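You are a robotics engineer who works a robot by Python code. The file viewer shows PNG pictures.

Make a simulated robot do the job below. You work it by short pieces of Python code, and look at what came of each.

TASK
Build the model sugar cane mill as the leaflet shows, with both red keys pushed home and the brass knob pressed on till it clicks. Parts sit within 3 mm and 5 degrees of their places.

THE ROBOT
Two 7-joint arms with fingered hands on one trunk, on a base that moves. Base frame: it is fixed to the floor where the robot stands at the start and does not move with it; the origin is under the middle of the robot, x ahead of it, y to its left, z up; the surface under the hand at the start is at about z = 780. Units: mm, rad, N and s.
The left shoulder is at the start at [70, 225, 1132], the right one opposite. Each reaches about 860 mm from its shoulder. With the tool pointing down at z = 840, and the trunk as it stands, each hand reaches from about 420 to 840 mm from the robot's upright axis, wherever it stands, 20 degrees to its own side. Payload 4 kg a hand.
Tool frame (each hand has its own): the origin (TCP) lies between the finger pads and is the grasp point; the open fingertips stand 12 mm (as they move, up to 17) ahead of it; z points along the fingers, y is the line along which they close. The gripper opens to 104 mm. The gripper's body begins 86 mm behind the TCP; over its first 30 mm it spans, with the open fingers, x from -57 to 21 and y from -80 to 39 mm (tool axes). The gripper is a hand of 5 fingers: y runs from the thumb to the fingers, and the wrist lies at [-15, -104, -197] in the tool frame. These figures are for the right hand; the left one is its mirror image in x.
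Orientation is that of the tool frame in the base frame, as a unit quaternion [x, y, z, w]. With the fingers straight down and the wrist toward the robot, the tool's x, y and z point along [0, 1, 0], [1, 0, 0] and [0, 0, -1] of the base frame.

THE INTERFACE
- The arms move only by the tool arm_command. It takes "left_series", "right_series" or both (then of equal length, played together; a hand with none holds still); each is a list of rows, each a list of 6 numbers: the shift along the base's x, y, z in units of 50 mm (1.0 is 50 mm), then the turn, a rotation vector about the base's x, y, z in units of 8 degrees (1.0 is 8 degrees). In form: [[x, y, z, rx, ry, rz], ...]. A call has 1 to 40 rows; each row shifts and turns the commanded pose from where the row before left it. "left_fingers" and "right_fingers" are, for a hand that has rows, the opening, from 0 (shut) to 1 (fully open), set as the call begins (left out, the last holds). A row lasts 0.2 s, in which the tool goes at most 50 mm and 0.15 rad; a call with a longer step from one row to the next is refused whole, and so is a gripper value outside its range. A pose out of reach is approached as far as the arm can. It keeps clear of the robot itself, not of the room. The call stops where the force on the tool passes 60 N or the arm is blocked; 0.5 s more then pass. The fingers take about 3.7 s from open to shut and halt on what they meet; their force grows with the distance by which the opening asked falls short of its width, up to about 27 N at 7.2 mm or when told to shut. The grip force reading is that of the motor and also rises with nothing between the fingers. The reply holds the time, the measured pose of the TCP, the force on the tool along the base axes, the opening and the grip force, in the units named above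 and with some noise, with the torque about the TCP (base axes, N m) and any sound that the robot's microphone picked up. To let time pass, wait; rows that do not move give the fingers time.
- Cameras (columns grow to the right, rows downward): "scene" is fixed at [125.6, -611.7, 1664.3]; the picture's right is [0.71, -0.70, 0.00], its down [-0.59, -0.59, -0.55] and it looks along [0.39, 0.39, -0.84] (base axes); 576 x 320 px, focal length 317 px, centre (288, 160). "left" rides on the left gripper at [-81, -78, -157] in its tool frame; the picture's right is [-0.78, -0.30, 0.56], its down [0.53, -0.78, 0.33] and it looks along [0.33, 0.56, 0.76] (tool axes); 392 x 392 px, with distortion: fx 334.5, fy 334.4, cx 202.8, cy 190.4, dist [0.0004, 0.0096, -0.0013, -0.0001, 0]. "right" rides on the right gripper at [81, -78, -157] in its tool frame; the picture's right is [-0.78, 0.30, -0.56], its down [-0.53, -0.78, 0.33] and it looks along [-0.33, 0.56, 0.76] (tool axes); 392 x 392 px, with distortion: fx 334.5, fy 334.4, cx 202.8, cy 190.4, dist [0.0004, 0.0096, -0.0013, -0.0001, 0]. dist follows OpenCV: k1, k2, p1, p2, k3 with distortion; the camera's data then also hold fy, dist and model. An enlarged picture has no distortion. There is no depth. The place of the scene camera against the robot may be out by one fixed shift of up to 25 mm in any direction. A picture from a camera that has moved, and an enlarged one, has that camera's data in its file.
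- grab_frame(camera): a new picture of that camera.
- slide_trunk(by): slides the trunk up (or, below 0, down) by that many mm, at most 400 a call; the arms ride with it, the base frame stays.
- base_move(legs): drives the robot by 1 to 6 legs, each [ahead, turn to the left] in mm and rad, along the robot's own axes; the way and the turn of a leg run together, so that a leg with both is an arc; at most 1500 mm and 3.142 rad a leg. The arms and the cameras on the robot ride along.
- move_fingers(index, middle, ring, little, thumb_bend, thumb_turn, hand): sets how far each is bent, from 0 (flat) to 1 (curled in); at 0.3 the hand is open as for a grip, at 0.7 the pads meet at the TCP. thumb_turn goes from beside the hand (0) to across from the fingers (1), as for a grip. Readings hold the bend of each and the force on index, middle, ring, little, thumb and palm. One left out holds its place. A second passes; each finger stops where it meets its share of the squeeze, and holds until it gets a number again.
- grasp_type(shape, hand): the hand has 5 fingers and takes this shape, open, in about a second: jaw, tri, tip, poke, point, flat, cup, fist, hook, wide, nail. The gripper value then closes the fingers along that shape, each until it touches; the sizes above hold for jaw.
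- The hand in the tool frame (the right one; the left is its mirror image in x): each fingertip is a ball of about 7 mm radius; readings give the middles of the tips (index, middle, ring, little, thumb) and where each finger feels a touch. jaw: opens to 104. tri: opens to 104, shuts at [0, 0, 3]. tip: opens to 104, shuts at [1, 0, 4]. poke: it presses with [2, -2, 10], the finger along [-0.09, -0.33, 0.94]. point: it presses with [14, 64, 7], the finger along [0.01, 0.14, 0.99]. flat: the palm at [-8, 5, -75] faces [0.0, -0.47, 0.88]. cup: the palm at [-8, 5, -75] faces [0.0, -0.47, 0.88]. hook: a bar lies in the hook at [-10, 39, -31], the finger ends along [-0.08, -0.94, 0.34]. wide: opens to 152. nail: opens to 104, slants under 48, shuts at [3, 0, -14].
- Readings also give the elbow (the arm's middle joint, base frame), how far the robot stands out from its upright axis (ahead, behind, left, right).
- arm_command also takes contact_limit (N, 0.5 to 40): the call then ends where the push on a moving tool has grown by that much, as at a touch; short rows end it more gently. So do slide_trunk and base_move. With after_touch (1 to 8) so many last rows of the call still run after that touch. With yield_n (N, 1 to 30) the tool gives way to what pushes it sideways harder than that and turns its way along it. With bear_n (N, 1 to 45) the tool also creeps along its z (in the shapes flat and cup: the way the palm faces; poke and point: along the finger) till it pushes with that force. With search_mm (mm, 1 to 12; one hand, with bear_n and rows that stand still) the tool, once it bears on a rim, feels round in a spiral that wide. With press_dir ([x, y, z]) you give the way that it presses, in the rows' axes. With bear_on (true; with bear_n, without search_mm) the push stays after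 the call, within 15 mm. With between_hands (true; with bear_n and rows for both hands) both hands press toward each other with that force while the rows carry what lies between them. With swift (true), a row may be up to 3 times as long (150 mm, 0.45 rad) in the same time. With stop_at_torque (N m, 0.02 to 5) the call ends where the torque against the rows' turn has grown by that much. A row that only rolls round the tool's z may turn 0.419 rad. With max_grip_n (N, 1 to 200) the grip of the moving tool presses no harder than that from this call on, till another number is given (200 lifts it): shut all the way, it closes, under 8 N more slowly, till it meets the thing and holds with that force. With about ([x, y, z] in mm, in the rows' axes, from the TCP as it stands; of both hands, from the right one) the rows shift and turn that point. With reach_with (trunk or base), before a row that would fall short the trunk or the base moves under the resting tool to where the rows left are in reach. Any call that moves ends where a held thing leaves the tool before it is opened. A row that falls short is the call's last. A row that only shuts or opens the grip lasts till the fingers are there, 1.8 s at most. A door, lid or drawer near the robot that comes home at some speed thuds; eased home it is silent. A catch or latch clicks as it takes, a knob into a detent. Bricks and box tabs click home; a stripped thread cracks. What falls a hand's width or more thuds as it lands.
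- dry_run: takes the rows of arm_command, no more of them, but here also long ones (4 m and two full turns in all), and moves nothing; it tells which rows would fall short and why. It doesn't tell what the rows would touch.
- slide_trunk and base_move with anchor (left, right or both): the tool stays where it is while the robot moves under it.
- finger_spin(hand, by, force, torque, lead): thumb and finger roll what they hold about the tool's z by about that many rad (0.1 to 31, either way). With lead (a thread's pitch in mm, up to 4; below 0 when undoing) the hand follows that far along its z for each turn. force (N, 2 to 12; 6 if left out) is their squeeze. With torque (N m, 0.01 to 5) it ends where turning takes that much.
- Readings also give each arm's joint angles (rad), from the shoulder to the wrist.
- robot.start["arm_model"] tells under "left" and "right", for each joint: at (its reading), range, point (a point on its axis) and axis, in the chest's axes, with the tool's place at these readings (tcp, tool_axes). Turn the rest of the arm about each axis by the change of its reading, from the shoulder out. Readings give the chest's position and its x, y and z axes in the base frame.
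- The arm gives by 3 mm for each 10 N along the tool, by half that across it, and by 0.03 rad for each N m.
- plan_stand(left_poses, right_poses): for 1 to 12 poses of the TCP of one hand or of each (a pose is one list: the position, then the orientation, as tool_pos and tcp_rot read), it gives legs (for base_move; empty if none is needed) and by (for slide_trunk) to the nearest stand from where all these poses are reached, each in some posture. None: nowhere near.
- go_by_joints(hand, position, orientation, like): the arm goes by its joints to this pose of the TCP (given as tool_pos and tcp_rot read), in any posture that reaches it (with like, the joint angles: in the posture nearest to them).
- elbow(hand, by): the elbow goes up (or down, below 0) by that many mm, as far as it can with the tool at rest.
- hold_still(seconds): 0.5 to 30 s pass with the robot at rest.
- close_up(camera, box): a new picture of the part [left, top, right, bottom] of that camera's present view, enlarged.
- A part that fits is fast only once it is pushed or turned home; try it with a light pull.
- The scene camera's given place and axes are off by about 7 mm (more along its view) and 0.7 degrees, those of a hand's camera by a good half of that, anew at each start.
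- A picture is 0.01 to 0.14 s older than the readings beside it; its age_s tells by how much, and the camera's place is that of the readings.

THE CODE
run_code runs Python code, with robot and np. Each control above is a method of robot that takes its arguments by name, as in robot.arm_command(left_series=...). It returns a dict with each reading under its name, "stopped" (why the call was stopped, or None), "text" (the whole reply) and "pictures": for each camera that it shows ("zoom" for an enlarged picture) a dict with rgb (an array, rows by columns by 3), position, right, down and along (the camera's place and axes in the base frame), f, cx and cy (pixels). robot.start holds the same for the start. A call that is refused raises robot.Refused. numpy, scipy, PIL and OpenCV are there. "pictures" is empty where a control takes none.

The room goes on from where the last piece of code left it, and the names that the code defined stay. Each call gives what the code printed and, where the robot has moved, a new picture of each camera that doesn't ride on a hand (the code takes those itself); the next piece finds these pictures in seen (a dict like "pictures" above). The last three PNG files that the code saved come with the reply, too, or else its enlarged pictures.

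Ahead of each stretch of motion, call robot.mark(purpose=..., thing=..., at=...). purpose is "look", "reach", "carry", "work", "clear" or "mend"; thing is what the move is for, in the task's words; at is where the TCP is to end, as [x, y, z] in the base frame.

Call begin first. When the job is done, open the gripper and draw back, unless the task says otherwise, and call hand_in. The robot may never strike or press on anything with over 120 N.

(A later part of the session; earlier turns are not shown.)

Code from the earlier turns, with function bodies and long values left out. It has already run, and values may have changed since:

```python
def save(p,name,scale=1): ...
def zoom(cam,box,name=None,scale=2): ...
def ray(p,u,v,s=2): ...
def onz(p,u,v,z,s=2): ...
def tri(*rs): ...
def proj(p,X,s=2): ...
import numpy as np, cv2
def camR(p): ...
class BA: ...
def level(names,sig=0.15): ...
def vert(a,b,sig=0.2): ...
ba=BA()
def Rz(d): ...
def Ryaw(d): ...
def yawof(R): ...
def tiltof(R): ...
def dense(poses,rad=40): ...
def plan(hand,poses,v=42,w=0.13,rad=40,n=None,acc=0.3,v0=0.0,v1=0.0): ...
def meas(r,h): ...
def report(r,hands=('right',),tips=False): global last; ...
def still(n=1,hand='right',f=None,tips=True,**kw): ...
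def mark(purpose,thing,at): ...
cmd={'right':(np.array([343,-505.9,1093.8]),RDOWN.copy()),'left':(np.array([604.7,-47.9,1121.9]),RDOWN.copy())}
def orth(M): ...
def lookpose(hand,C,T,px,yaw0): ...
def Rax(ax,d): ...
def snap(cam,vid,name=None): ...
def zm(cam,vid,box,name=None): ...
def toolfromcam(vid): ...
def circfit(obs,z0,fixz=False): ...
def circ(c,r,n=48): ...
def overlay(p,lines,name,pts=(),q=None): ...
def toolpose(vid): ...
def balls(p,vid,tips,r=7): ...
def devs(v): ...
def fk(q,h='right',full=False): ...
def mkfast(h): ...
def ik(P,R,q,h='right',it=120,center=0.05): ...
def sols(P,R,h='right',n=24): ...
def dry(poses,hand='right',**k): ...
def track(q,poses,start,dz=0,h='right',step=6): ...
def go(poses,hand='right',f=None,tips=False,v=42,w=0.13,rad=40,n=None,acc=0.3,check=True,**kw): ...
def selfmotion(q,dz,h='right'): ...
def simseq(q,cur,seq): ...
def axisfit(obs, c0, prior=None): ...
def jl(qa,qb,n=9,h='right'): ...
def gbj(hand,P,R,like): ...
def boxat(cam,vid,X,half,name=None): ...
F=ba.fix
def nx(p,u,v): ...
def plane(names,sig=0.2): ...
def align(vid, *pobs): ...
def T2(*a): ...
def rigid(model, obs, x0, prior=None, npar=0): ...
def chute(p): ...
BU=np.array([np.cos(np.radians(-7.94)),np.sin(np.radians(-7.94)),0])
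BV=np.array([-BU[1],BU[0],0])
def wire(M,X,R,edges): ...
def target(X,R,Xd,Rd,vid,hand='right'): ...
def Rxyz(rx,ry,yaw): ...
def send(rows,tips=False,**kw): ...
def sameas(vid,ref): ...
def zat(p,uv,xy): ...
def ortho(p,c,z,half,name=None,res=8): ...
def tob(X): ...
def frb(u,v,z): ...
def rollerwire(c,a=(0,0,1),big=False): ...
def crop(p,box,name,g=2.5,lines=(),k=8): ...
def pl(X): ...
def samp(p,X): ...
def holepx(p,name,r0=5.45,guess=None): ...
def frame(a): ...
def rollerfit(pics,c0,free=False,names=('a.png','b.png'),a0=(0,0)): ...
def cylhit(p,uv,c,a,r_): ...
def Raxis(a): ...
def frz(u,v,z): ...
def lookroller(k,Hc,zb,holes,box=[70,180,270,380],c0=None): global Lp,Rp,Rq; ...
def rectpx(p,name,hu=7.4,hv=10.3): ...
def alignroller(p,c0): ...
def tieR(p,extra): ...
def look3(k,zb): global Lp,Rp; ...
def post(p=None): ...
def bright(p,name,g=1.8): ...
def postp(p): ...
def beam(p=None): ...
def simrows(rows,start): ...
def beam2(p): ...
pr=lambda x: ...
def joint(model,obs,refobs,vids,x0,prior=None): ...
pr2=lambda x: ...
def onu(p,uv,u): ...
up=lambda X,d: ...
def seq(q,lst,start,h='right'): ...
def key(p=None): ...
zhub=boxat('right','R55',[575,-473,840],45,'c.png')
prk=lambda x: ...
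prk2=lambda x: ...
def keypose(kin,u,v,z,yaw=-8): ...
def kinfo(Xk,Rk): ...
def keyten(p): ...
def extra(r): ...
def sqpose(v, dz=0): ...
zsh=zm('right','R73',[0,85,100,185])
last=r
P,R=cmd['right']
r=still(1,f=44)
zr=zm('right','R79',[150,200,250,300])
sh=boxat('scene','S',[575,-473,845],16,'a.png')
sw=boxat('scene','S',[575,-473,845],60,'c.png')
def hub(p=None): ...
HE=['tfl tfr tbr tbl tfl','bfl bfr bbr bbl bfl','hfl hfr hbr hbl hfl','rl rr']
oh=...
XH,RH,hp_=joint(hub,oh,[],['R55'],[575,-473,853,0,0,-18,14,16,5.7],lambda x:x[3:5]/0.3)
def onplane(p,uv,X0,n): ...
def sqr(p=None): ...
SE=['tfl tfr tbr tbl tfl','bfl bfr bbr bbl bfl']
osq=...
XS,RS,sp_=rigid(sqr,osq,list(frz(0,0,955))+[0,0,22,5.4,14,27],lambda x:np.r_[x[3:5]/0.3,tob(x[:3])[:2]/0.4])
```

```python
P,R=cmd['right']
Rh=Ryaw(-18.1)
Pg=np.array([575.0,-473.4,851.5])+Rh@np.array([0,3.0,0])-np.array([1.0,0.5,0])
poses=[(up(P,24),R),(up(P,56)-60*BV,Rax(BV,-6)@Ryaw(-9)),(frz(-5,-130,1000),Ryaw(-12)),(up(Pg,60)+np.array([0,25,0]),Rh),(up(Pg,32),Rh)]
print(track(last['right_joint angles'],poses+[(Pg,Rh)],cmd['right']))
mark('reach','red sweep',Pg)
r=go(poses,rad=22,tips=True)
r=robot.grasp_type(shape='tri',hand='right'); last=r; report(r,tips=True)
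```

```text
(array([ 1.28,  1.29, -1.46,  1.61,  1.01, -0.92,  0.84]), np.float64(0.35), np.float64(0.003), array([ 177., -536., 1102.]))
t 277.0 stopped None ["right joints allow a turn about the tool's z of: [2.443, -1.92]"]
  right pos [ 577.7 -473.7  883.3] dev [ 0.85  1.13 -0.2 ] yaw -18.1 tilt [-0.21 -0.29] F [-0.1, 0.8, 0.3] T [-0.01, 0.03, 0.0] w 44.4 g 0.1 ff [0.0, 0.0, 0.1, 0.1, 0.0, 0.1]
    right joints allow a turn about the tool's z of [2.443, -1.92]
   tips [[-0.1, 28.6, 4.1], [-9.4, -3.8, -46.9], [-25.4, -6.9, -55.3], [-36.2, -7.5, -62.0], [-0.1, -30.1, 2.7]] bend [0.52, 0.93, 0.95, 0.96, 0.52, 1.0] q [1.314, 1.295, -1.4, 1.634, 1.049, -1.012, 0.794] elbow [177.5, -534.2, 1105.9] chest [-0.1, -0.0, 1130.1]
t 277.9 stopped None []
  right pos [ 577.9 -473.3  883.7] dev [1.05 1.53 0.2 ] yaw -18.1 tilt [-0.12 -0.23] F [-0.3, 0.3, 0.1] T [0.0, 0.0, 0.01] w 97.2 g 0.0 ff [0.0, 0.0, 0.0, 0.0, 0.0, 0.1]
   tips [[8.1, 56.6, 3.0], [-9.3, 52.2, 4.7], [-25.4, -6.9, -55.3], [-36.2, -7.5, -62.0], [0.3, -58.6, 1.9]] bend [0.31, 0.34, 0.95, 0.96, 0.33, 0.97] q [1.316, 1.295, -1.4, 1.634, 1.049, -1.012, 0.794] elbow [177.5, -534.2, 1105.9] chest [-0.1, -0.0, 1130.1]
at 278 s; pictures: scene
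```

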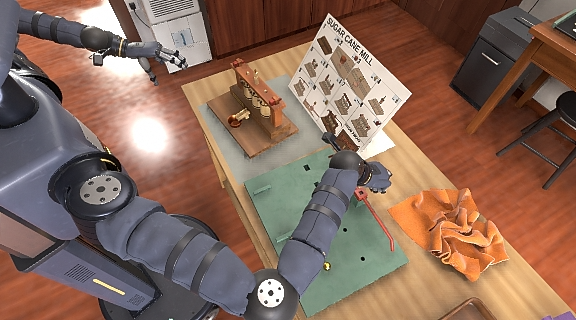

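```python
import time; time.sleep(0.6)
pR=snap('right','R80');za=boxat('right','R80',XH+np.array([0,0,-8]),60,'a.png')
sm=boxat('scene','S',frz(-10,0,900),48,'b.png')
pL=snap('left','L80');zl=zm('left','L80',[150,10,390,250],'c.png')
```

```text
at 278 s; pictures: a.png, b.png, c.png
```

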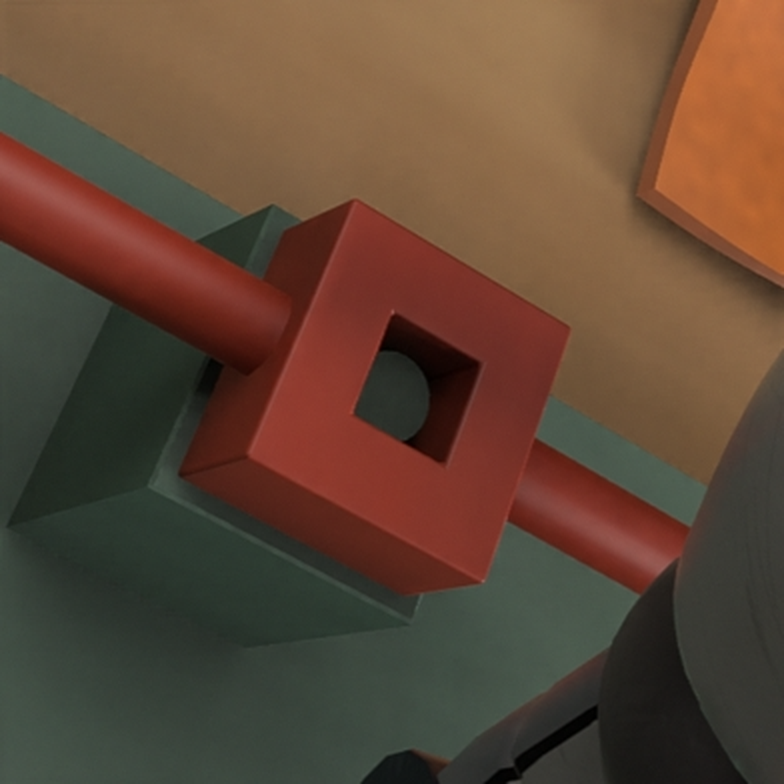

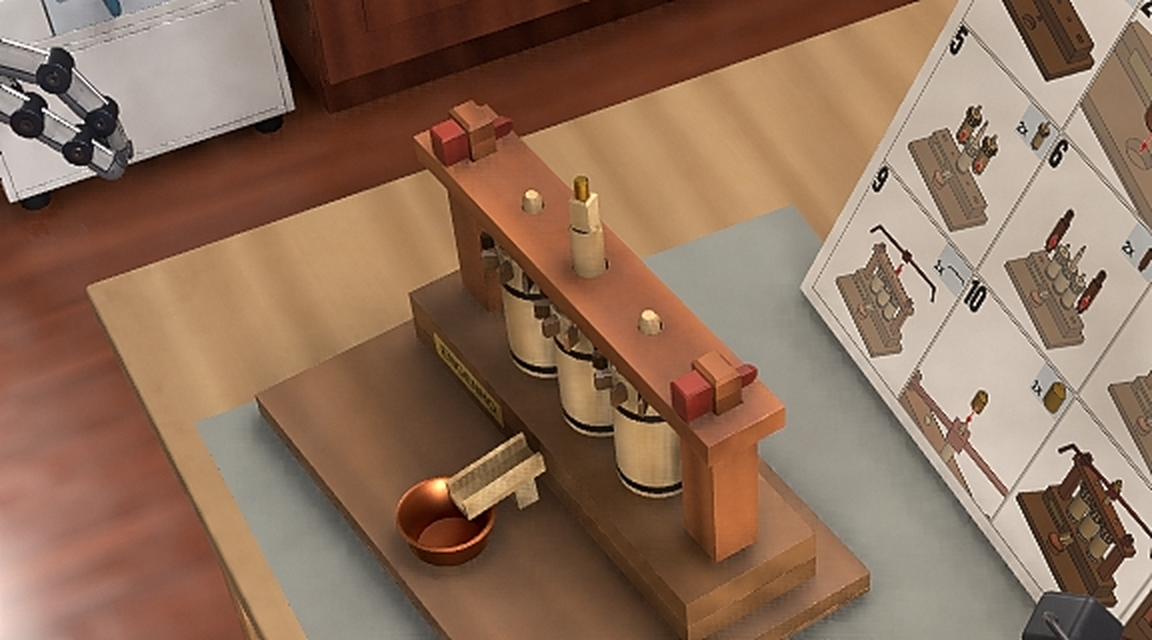

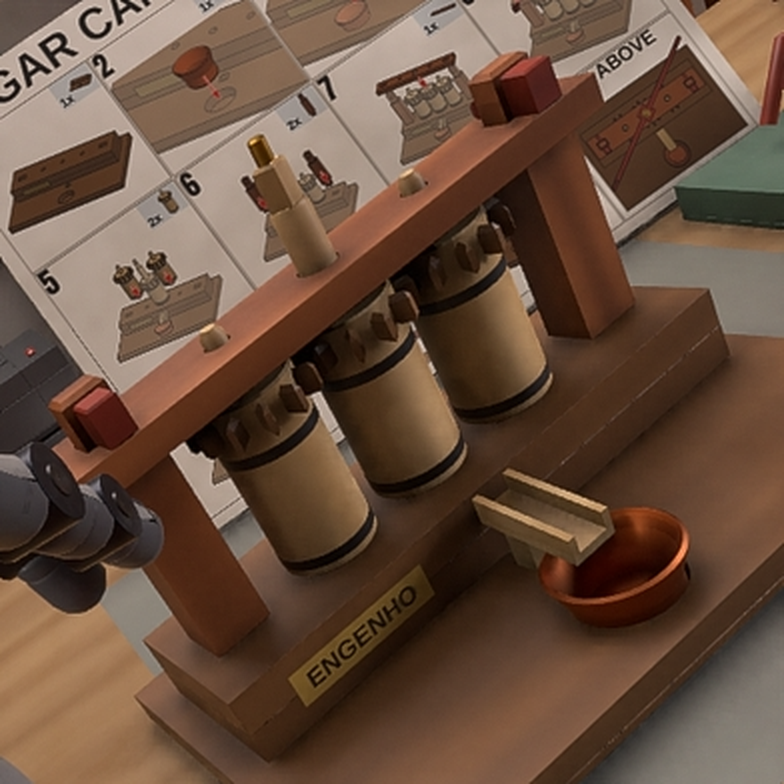

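```python
oh2=[(za,{'tbl':(356,198),'tbr':(572,327),'tfr':(484,584),'tfl':(248,457),'bfl':(178,474),'bfr':(406,596),'bbl':(286,229),'hbl':(393,312),'hbr':(483,364),'hfr':(446,466),'hfl':(352,415)})]
XH,RH,hp_=joint(hub,oh+oh2,[],['R55','R80'],[575,-473,853,0,0,-18,14,16,5.7],lambda x:x[3:5]/0.3)
Pt,Rt=toolpose('R80');devs('R80');print('hub top in tool',Rt.T@(XH-Pt),yawof(Rt))
align('L80',(zl,{'tipC':(256,140),'tipL':(208,329),'tipR':(406,173),'blk_bl':(142,642),'blk_fl':(237,708),'blk_fr':(709,289),'pl_bl':(134,695),'lab_tl':(289,679),'lab_tr':(421,564),'lab_br':(435,593)}))
zsq=boxat('left','L80',frz(0,0,965),33);bright(zsq,'a.png',1.3)
overlay(zsq,wire(sqr(),XS,RS,SE),'b.png',pts=[XS+RS@np.array(sqr()['pin'])])
```

```text
pos [ 574.58 -473.53  855.37] mill [  34.21 -475.63   26.6 ] rx,ry,yaw [ -0.05  -0.05 -18.29] par [13.79 15.64  5.63] 
  sd [0.7  0.24 1.24 0.19 0.2  0.17 0.06 0.15 0.05] max res 2.4 dv [ 0.82 -0.51 -0.04 -0.21 -0.25 -1.11  0.95 -0.52  0.48 -0.9  -0.1  -0.14]
R80 cam-cmd [ 1.11  1.89 -0.47] [-5.63  2.87 -0.61] meas-cmd [1.05 1.53 0.2 ] [-3.97  2.06 -0.68]
hub top in tool [-1.08 -4.13 28.25] -18.143076035004587
L80 dv [ 0.14  1.53  0.77  3.01  1.32 -0.38] px res [-0.63 -0.89  0.72 -0.86  0.14  1.19  2.16 -0.61 -6.09 -2.55  0.43 -1.05  1.43  2.04  1.24  1.07 -0.64  1.08  1.17  1.27]
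at 278 s; pictures: a.png, b.png
```

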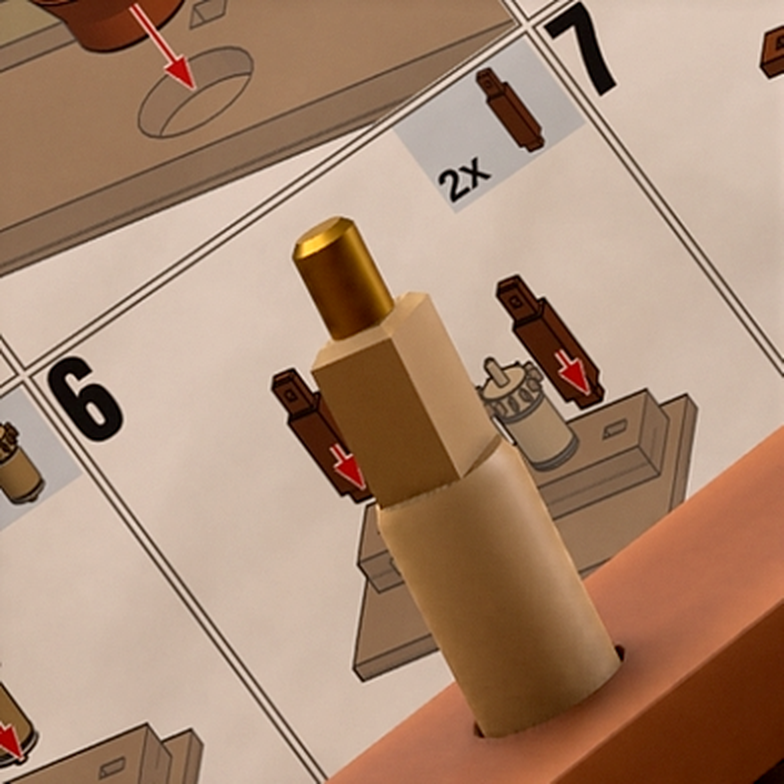

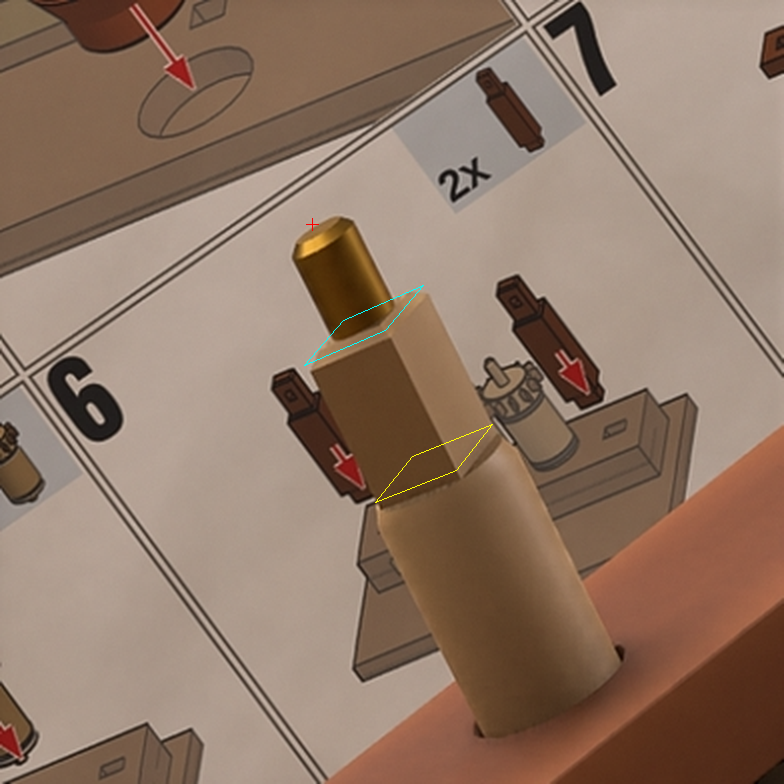

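```python
osq2=[(zsq,{'tbl':(312,370),'tfl':(391,337),'tfr':(429,294),'bbl':(381,510),'bfl':(460,479),'bfr':(500,434),'pin':(320,230)})]
XS,RS,sp_=joint(sqr,osq+osq2,[],['R73'],list(XS)+[0,0,22]+list(sp_),lambda x:np.r_[x[3:5]/0.3,tob(x[:3])[:2]/0.4])
for k in ['tbl','tfl','tfr','bbl','bfl','bfr','pin']: ba.pts['S_'+k]=XS+RS@np.array(sqr()[k])
P,R=cmd['right']
Pg=P+R@np.array([-0.8,-1.5,31.0])
r=go([(Pg,R)],f=46,n=8,tips=True)
r=still(1,f=0,max_grip_n=13)
if last['right_finger forces'][4]<9: r=still(2,f=0,max_grip_n=13)
pR=snap('right','R81','a.png');za=zm('right','R81',[150,205,250,305],'b.png')
```

```text
pos [606.41   2.43 955.28] mill [ -0.01   0.17 126.51] rx,ry,yaw [ 0.01 -0.12 22.25] par [ 5.04 15.73 26.86] 
  sd [0.32 0.24 0.13 0.17 0.24 0.37 0.04 0.11 0.15] max res 2.4 dv [ 0.07 -1.06 -0.45  0.63  0.43 -1.48]
t 280.0 stopped None ["right joints allow a turn about the tool's z of: [2.443, -1.92]"]
  right pos [ 575.3 -474.2  854.4] dev [0.12 0.93 1.9 ] yaw -18.1 tilt [-0.12 -0.23] F [0.0, 0.8, 0.6] T [-0.03, 0.01, -0.06] w 44.6 g 0.0 ff [0.1, 0.1, 0.0, 0.1, 0.1, 0.0]
    right joints allow a turn about the tool's z of [2.443, -1.92]
   tips [[7.9, 30.0, 4.4], [-9.5, 29.9, 4.3], [-25.4, -6.9, -55.3], [-37.2, -8.0, -62.0], [0.1, -29.6, 2.5]] bend [0.52, 0.53, 0.95, 0.96, 0.53, 1.0] q [1.255, 1.29, -1.417, 1.623, 1.004, -0.946, 0.834] elbow [174.3, -536.5, 1098.6] chest [-0.2, 0.1, 1130.1]
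t 281.9 stopped None ["right joints allow a turn about the tool's z of: [2.443, -1.92]"]
  right pos [ 575.6 -474.   854.4] dev [0.42 1.13 1.9 ] yaw -18.1 tilt [-0.12 -0.23] F [1.0, -0.2, 0.4] T [0.0, -0.01, -0.01] w 22.8 g 13.2 ff [5.8, 6.1, 0.1, 0.0, 11.9, 0.1]
    right_mean force [0.08, 0.1, -0.22]
    right_touch [[8.7, 11.8, 4.3], [-8.8, 11.4, 3.3], None, None, [0.7, -15.9, 3.4]]
    right joints allow a turn about the tool's z of [2.443, -1.92]
   tips [[9.1, 17.5, 3.7], [-9.6, 17.1, 3.8], [-24.7, -5.9, -59.5], [-37.0, -8.5, -65.4], [0.2, -20.4, 2.6]] bend [0.62, 0.63, 0.98, 0.99, 0.59, 1.0] q [1.255, 1.288, -1.417, 1.623, 1.005, -0.946, 0.834] elbow [176.0, -537.3, 1096.1] chest [-0.1, -0.0, 1130.1]
at 282 s; pictures: scene, a.png, b.png
```

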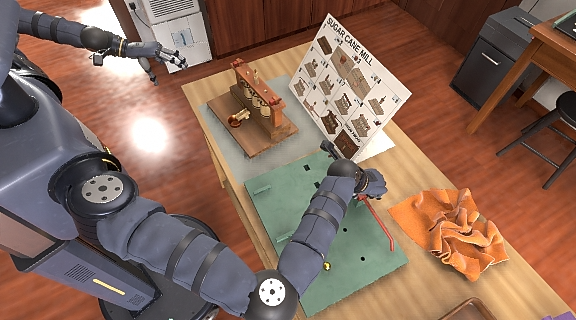

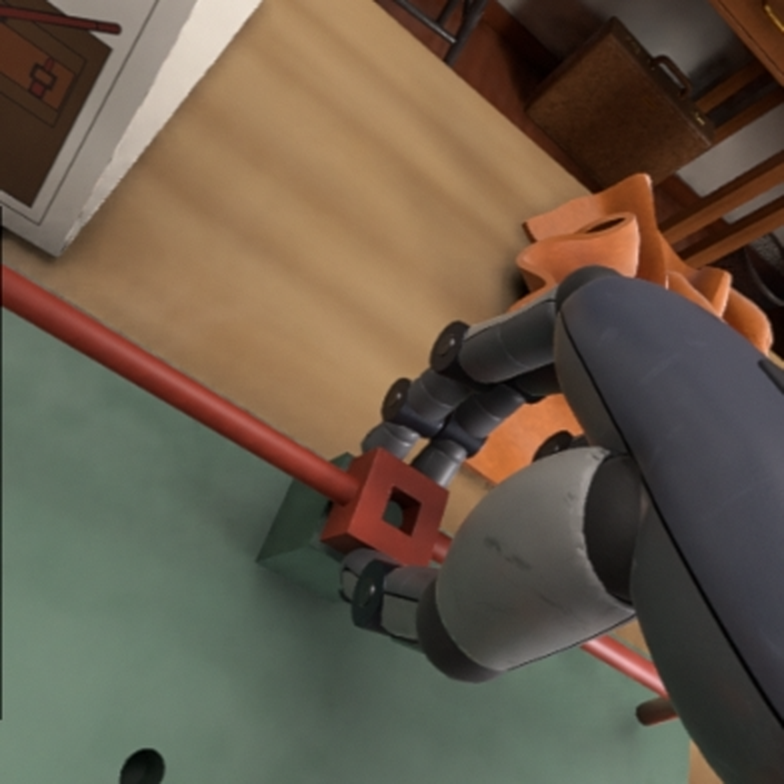

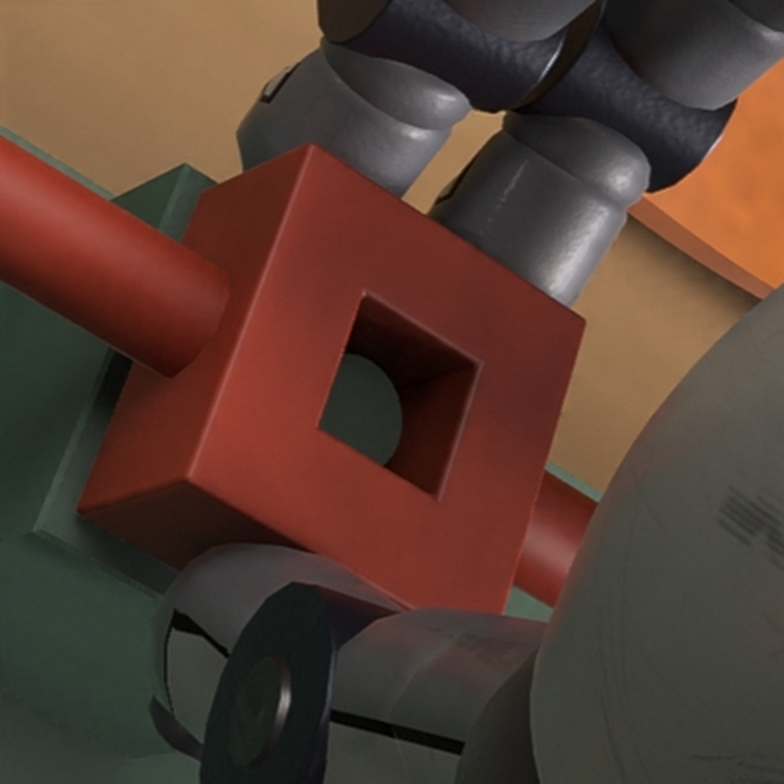

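```python
P,R=cmd['right']
R22=Ryaw(22.4)
PH=np.r_[XS[:2],999.5]+R22@np.array([0.3,2.2,0])-np.array([0.6,0.6,0])
poses=[(up(P,25),R),(np.array([565,-380,940.]),Ryaw(3)),(np.array([585,-150,1003.]),Ryaw(21)),(up(PH,4),R22),(PH,R22)]
print(track(last['right_joint angles'],poses,cmd['right']))
rows=plan('right',poses,v=30,acc=0.15,rad=18)
for Pp,Rp in simrows(rows,cmd['right']):
    e=Pp+Rp@np.array([170,-2,47]);e2=Pp+Rp@np.array([-170,-2,47]); print(Pp.round(0),'L end',tob(e)[:2].round(0),e[2].round(0),'R end',e2.round(0))
print(onz(F(sw),520,177,781))
```

```text
(array([ 1.58,  0.37, -1.38,  1.56,  1.11, -1.31,  0.81]), np.float64(0.65), np.float64(0.001), array([ 385., -326., 1138.]))
[ 575. -475.  855.] L end [  63. -309.] 808.0 R end [ 520. -636.  808.]
[ 575. -475.  862.] L end [  63. -309.] 815.0 R end [ 520. -636.  815.]
[ 575. -474.  873.] L end [  62. -308.] 826.0 R end [ 521. -635.  826.]
[ 574. -464.  884.] L end [  53. -298.] 837.0 R end [ 526. -627.  837.]
[ 572. -448.  895.] L end [  39. -281.] 848.0 R end [ 535. -614.  848.]
[ 570. -428.  908.] L end [  21. -261.] 861.0 R end [ 545. -596.  861.]
[ 568. -405.  924.] L end [  -0. -240.] 877.0 R end [ 558. -575.  877.]
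[ 566. -380.  938.] L end [ -20. -217.] 891.0 R end [ 571. -550.  891.]
[ 567. -352.  948.] L end [ -30. -192.] 901.0 R end [ 581. -522.  901.]
[ 570. -324.  955.] L end [ -38. -165.] 908.0 R end [ 590. -493.  908.]
[ 572. -296.  963.] L end [ -46. -139.] 916.0 R end [ 598. -464.  916.]
[ 575. -268.  971.] L end [ -53. -113.] 924.0 R end [ 607. -435.  924.]
[ 577. -240.  978.] L end [-61. -87.] 931.0 R end [ 616. -406.  931.]
[ 580. -212.  986.] L end [-68. -62.] 939.0 R end [ 625. -376.  939.]
[ 582. -184.  994.] L end [-75. -37.] 947.0 R end [ 634. -346.  947.]
[ 585. -156. 1001.] L end [-82. -11.] 954.0 R end [ 642. -316.  954.]
[ 588. -128. 1003.] L end [-84.  16.] 956.0 R end [ 648. -287.  956.]
[ 593.  -99. 1003.] L end [-85.  45.] 956.0 R end [ 653. -258.  956.]
[ 597.  -71. 1003.] L end [-85.  73.] 956.0 R end [ 658. -230.  956.]
[ 600.  -48. 1003.] L end [-86.  96.] 956.0 R end [ 662. -206.  956.]
[ 603.  -29. 1003.] L end [-86. 115.] 956.0 R end [ 665. -187.  956.]
[ 605.  -14. 1003.] L end [-86. 130.] 956.0 R end [ 668. -172.  956.]
[ 607.   -3. 1003.] L end [-86. 140.] 956.0 R end [ 670. -161.  956.]
[ 608.    3. 1002.] L end [-86. 146.] 955.0 R end [ 671. -155.  955.]
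[ 608.    3. 1000.] L end [-86. 147.] 953.0 R end [ 671. -155.  953.]
[ 662.42 -375.03  781.  ]
at 282 s; pictures: none, as the robot has not moved
```

```python
poses=[(up(P,27),R),(np.array([560,-380,945.]),Ryaw(10)),(np.array([585,-150,1003.]),Ryaw(22)),(up(PH,4),R22),(PH,R22)]
mark('carry','red sweep',up(PH,-31))
r=go(poses,v=30,w=0.09,acc=0.15,rad=14,tips=True)
pR=snap('right','R82','a.png');pL=snap('left','L82','b.png');sameas('L82','L80')
zl=boxat('left','L82',frz(0,0,980),40);bright(zl,'c.png',1.5)
```

```text
t 287.7 stopped None ["right joints allow a turn about the tool's z of: [1.92, -1.745]"]
  right pos [ 607.6    5.4 1001.9] dev [-0.13  2.45  2.4 ] yaw 22.3 tilt [-0.03 -0.25] F [0.5, 0.3, 0.2] T [0.05, 0.02, 0.01] w 22.6 g 12.9 ff [5.9, 6.0, 0.1, 0.0, 11.9, 0.0]
    right_touch [[9.6, 12.4, 4.1], [-10.4, 11.9, 3.7], None, None, [0.8, -16.3, 2.8]]
    right joints allow a turn about the tool's z of [1.92, -1.745]
   tips [[9.1, 17.5, 3.7], [-9.6, 17.1, 3.8], [-25.2, -4.2, -65.2], [-36.8, -5.7, -69.9], [1.1, -21.7, 3.2]] bend [0.63, 0.63, 1.0, 1.0, 0.59, 1.0] q [1.606, 0.365, -1.408, 1.553, 1.131, -1.297, 0.827] elbow [387.1, -321.1, 1142.0] chest [-0.0, 0.3, 1130.3]
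at 288 s; pictures: scene, a.png, b.png, c.png
```

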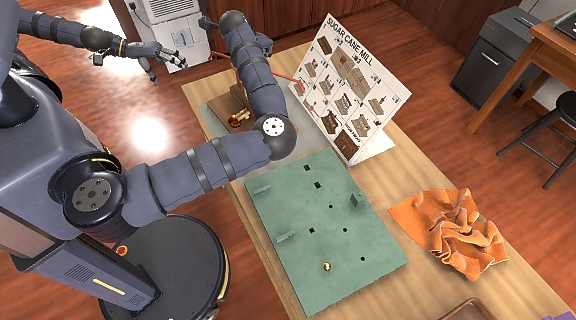

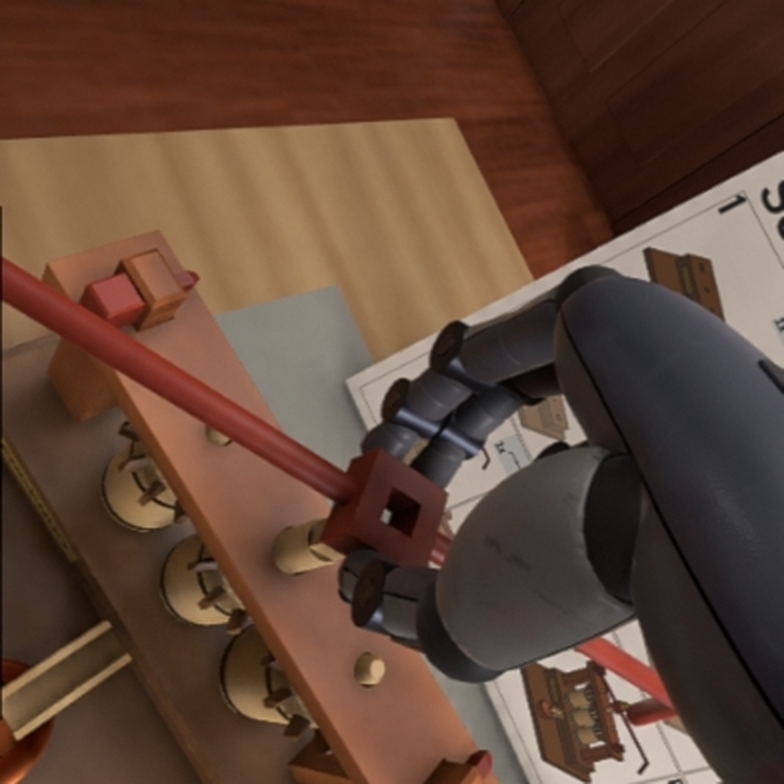

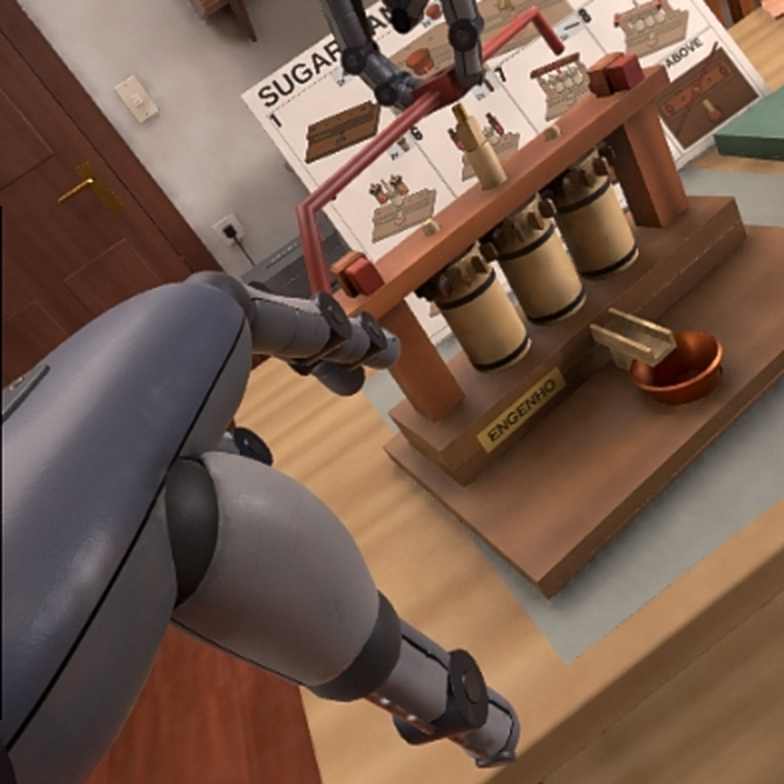

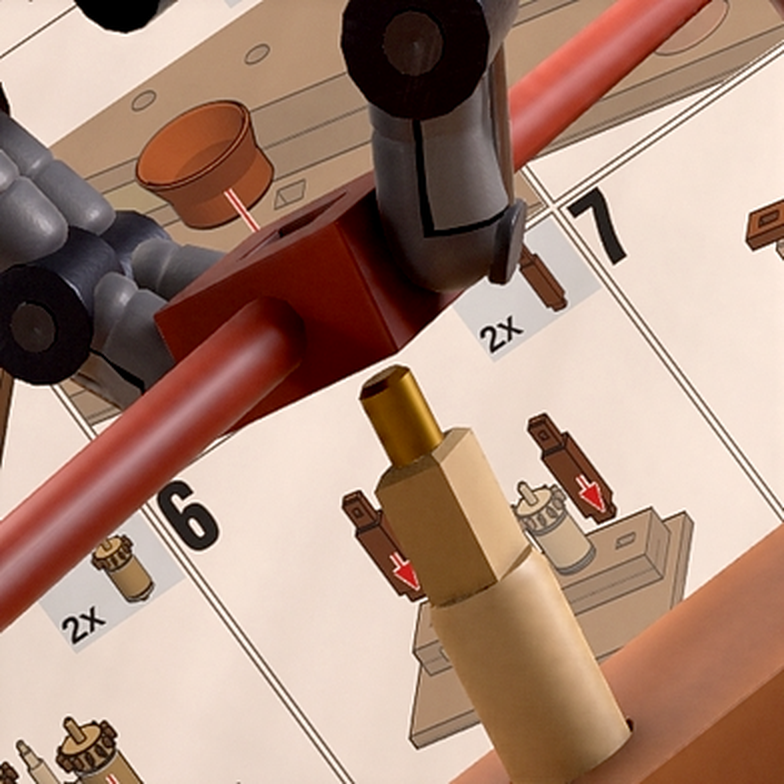

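```python
zr=zm('right','R82',[128,205,233,310]);bright(zr,'a.png',1.6)
ref=[ba.pts[k] for k in ba.pts if k.startswith(('S_','tip'))]
cir=[frz(7.1*np.cos(t),7.1*np.sin(t),928.8) for t in np.linspace(0,6.28,12)]
overlay(zr,wire(sqr(),XS,RS,SE),'b.png',pts=ref+cir)
```

```text
at 288 s; pictures: a.png, b.png
```

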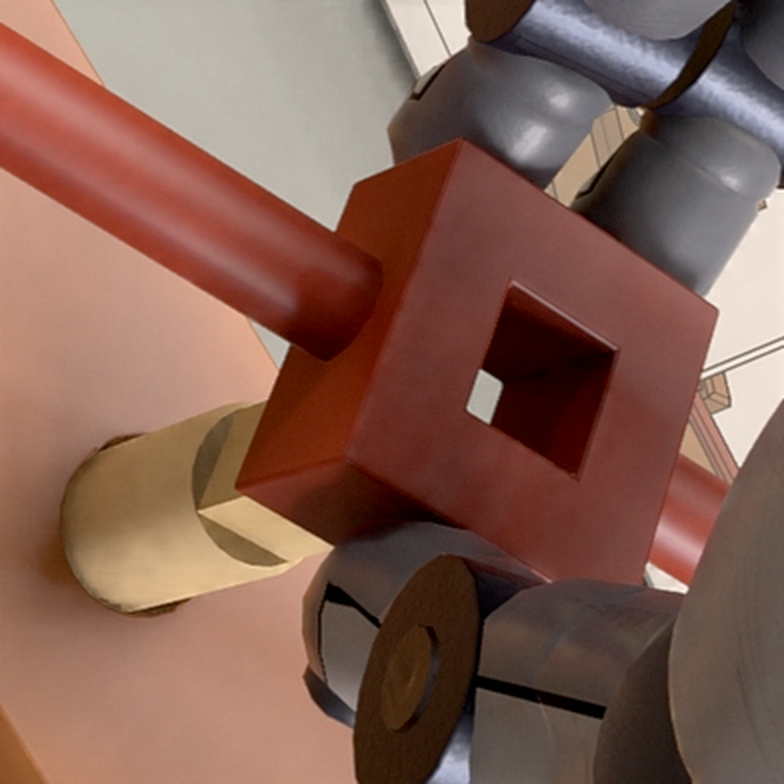

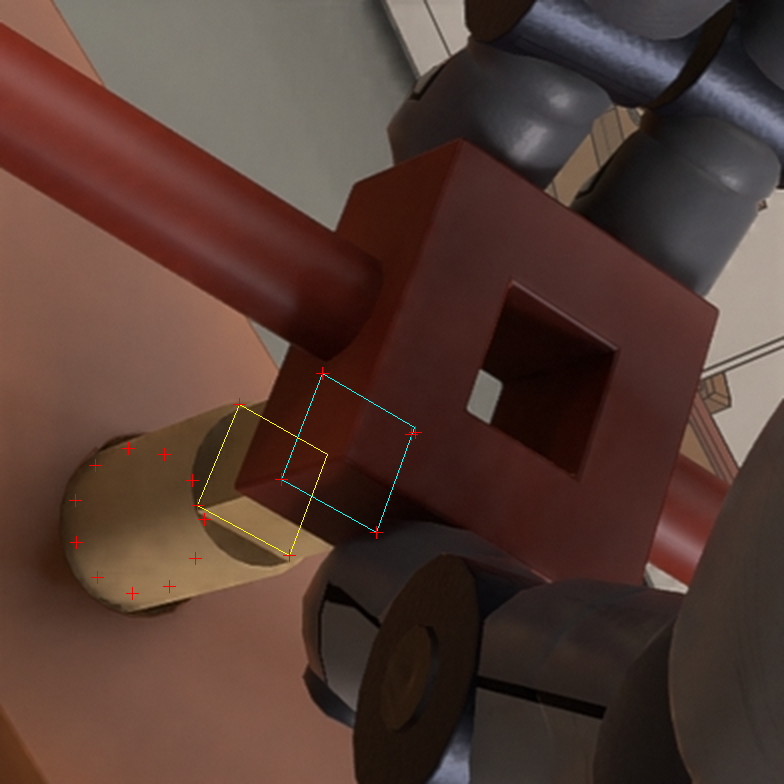

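```python
ba.pts['S_bfr']=XS+RS@np.array(sqr()['bfr'])
oR=[(zr,{'tbl':(462,138),'tbr':(719,310),'tfl':(347,458),'bfl':(234,487),'bbl':(355,184),'hbl':(512,280),'hbr':(620,348),'hfr':(579,479),'hfl':(466,409),'gbr':(503,381)})]
oL=[(zl,{'tbl':(156,315),'tfl':(337,220),'bfl':(399,350),'tfr':(385,166)})]
oL[0][1].pop('tfr')
oL.append((pL,{'rl':(304,208),'rr':(535,12)}))
refo=[(zr,{'S_bfl':(196,511),'S_bfr':(287,562),'S_bbl':(237,408)}),(zl,{'S_tbl':(377,491),'S_tfl':(441,464),'S_tfr':(471,429),'S_bbl':(433,607),'S_bfl':(497,582),'S_bfr':(530,544),'S_pin':(383,377)})]
Xh,Rhh,_=joint(hub,oR+oL,refo,['R82','L82'],[606,3,1003,0,0,22])
print('hub bottom - axis',RS.T@(Xh+Rhh@np.array([0,0,-15.7])-XS))
overlay(zl,wire(hub(),Xh,Rhh,HE),'a.png')
tg=target(Xh,Rhh,XS+np.array([0,0,15.8+18]),Rz(22.2),'R82');print(tg[0]-cmd['right'][0],yawof(tg[1]))
```

```text
pos [ 607.15    3.42 1001.98] mill [  0.58   1.25 173.22] rx,ry,yaw [ 2.41  1.89 22.49] par [] 
  sd [0.18 0.15 0.17 0.23 0.25 0.21] max res 2.7 dv [ 0.58 -0.18 -0.45  1.04 -0.48  0.43 -0.81  1.41 -0.05 -0.74  0.75  1.64]
hub bottom - axis [ 0.89  1.43 31.03]
[ -0.67  -1.07 -12.91] 22.13155034256164
at 288 s; pictures: a.png
```

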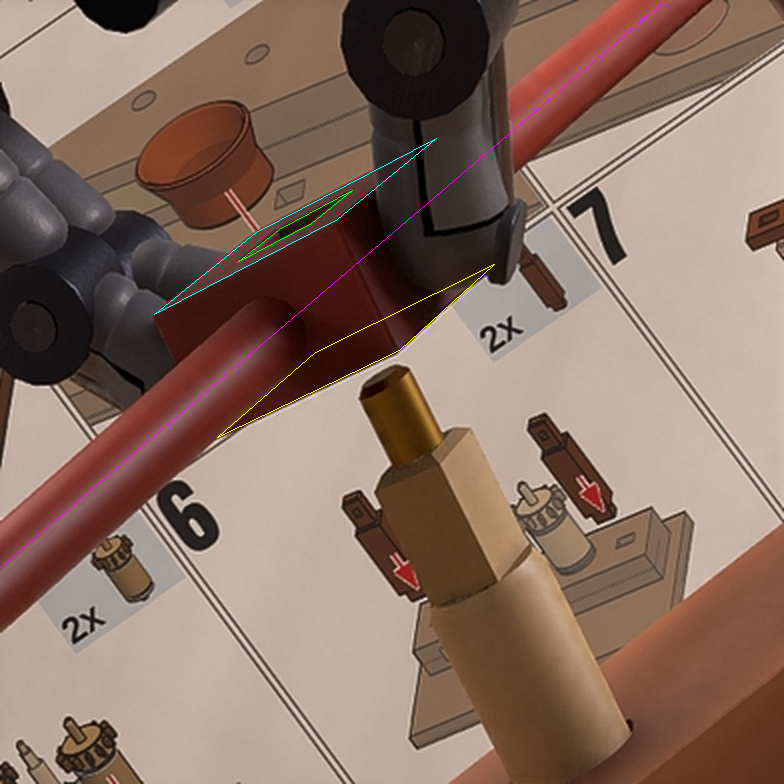

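```python
r=go([(up(tg[0],7),tg[1]),(up(tg[0],-21),tg[1])],v=3,w=0.02,rad=2,acc=0.4,contact_limit=5,tips=True);print(extra(r),cmd['right'][0]-tg[0])
pR=snap('right','R83');pL=snap('left','L83','c.png');sameas('L83','L82')
zl=boxat('left','L83',frz(0,0,965),40);bright(zl,'a.png',1.5)
zr=zm('right','R83',[128,205,233,310]);bright(zr,'b.png',1.6)
```

```text
(planned end [607.07   1.88 965.59] got [607.07   1.88 968.64] )
t 291.4 stopped stopped in row 14 (right hand): the force on the tool changed by as much as was asked; the commanded pose now lies on the row's line, as far along as the tool got ["right joints allow a turn about the tool's z of: [1.92, -1.92]", "stopped in row 14 (right hand): the force on the tool changed by as much as was asked; the commanded pose now lies on the row's line, as far along as the tool got"]
  right pos [607.7   4.1 970.6] dev [0.63 2.22 1.96] yaw 21.9 tilt [ 1.92 -2.68] F [0.3, 0.5, 0.7] T [-0.02, 0.01, -0.02] w 22.4 g 13.0 ff [6.3, 6.2, 0.0, 0.1, 12.5, 0.1]
    right_touch [[9.0, 12.2, 4.0], [-9.4, 11.6, 3.9], None, None, [1.2, -15.8, 3.4]]
    right joints allow a turn about the tool's z of [1.92, -1.92]
   tips [[8.4, 15.9, 3.9], [-9.6, 17.1, 3.8], [-25.2, -4.2, -65.2], [-36.8, -5.7, -69.9], [1.1, -21.7, 3.2]] bend [0.63, 0.63, 1.0, 1.0, 0.59, 1.0] q [1.566, 0.36, -1.452, 1.585, 1.035, -1.286, 0.871] elbow [386.1, -322.5, 1130.1] chest [-0.3, 0.1, 1130.3]
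["stopped in row 14 (right hand): the force on the tool changed by as much as was asked; the commanded pose now lies on the row's line, as far along as the tool got"] [ -0.    -0.   -17.95]
at 291 s; pictures: scene, c.png, a.png, b.png
```

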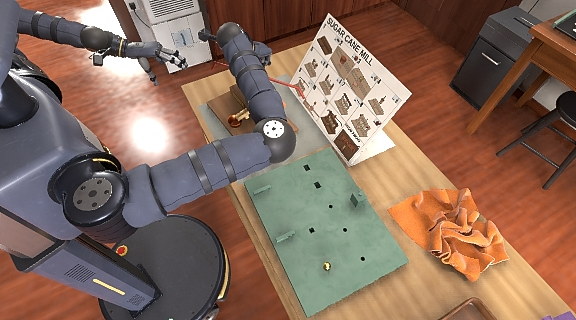

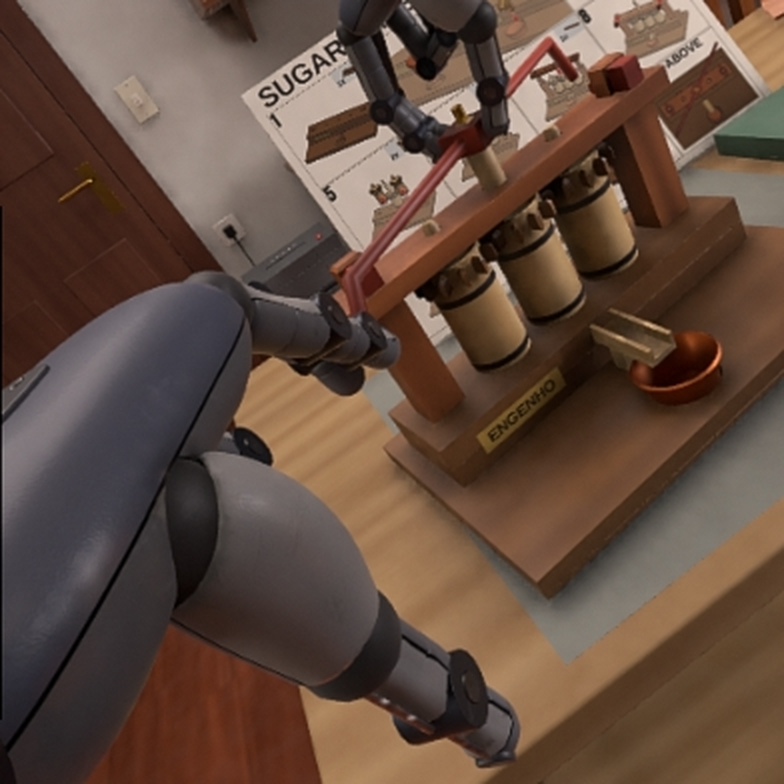

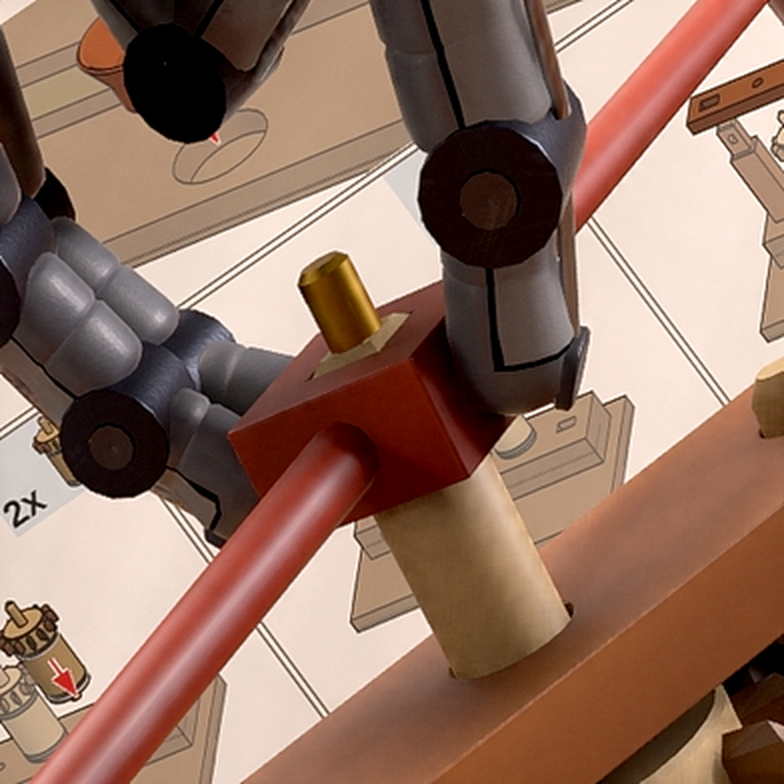

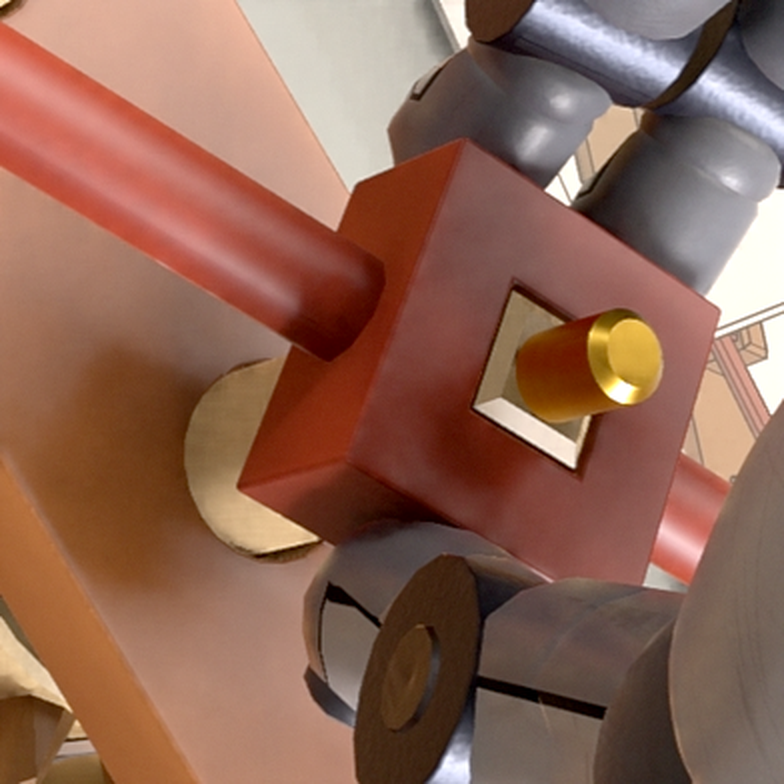

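```python
P,R=cmd['right']
mark('clear','red sweep',up(P,35))
r=still(1,f=42)
KN=np.array([364.6,-538.0,799.])
Rn=Ryaw(15)
Pg=np.r_[KN[:2],814.3]+Rn@np.array([0,1.0,0])-np.array([1.0,0.6,0])
poses=[(up(P,33),R),(np.array([560,-110,995.]),Ryaw(20)),(up(Pg,65)+np.array([10,25,0]),Rn),(up(Pg,30),Rn)]
print(track(last['right_joint angles'],poses+[(Pg,Rn)],cmd['right']))
mark('reach','brass knob',Pg)
r=go(poses,rad=14,tips=True)
pR=snap('right','R84');za=boxat('right','R84',KN+np.array([0,0,15]),60,'a.png')
pL=snap('left','L84');sameas('L84','L80');zl84=zm('left','L84',[150,10,390,250],'c.png')
sm=boxat('scene','S',frz(-10,0,920),58,'b.png')
```

```text
t 292.9 stopped None ["right joints allow a turn about the tool's z of: [1.92, -1.92]"]
  right pos [605.6   4.5 969.1] dev [-1.47  2.62  0.46] yaw 21.9 tilt [ 1.76 -2.71] F [0.1, -0.2, 0.2] T [0.03, 0.0, 0.0] w 42.2 g 0.1 ff [0.0, 0.0, 0.1, 0.0, 0.0, 0.1]
    right_mean force [-0.15, -0.08, 0.58]
    right joints allow a turn about the tool's z of [1.92, -1.92]
   tips [[9.3, 28.2, 3.6], [-8.4, 29.0, 4.2], [-24.5, -6.8, -57.0], [-35.6, -7.6, -63.7], [0.0, -28.8, 3.4]] bend [0.54, 0.53, 0.96, 0.98, 0.54, 1.0] q [1.564, 0.361, -1.454, 1.588, 1.035, -1.286, 0.873] elbow [387.1, -322.3, 1129.5] chest [-0.0, 0.2, 1130.3]
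(array([ 1.32,  1.88, -1.78,  1.82,  1.91, -0.53, -0.58]), np.float64(0.33), np.float64(0.01), array([  -9., -545., 1148.]))
t 297.2 stopped None ["right joints allow a turn about the tool's z of: [0.175, -2.793]"]
  right pos [ 364.8 -537.3  846.5] dev [0.23 1.04 2.2 ] yaw 14.7 tilt [ 0.11 -0.23] F [0.2, -0.2, -0.5] T [-0.02, 0.04, 0.03] w 42.2 g 0.0 ff [0.0, 0.0, 0.1, 0.0, 0.0, 0.0]
    right joints allow a turn about the tool's z of [0.175, -2.793]
   tips [[9.3, 28.2, 3.6], [-8.4, 29.0, 4.2], [-24.7, -6.7, -55.0], [-36.6, -8.2, -62.0], [0.0, -28.8, 3.4]] bend [0.54, 0.53, 0.95, 0.96, 0.54, 1.0] q [1.342, 1.925, -1.693, 1.873, 1.857, -0.625, -0.508] elbow [-24.8, -543.8, 1146.2] chest [-0.2, -0.0, 1130.0]
at 297 s; pictures: scene, a.png, c.png, b.png
```

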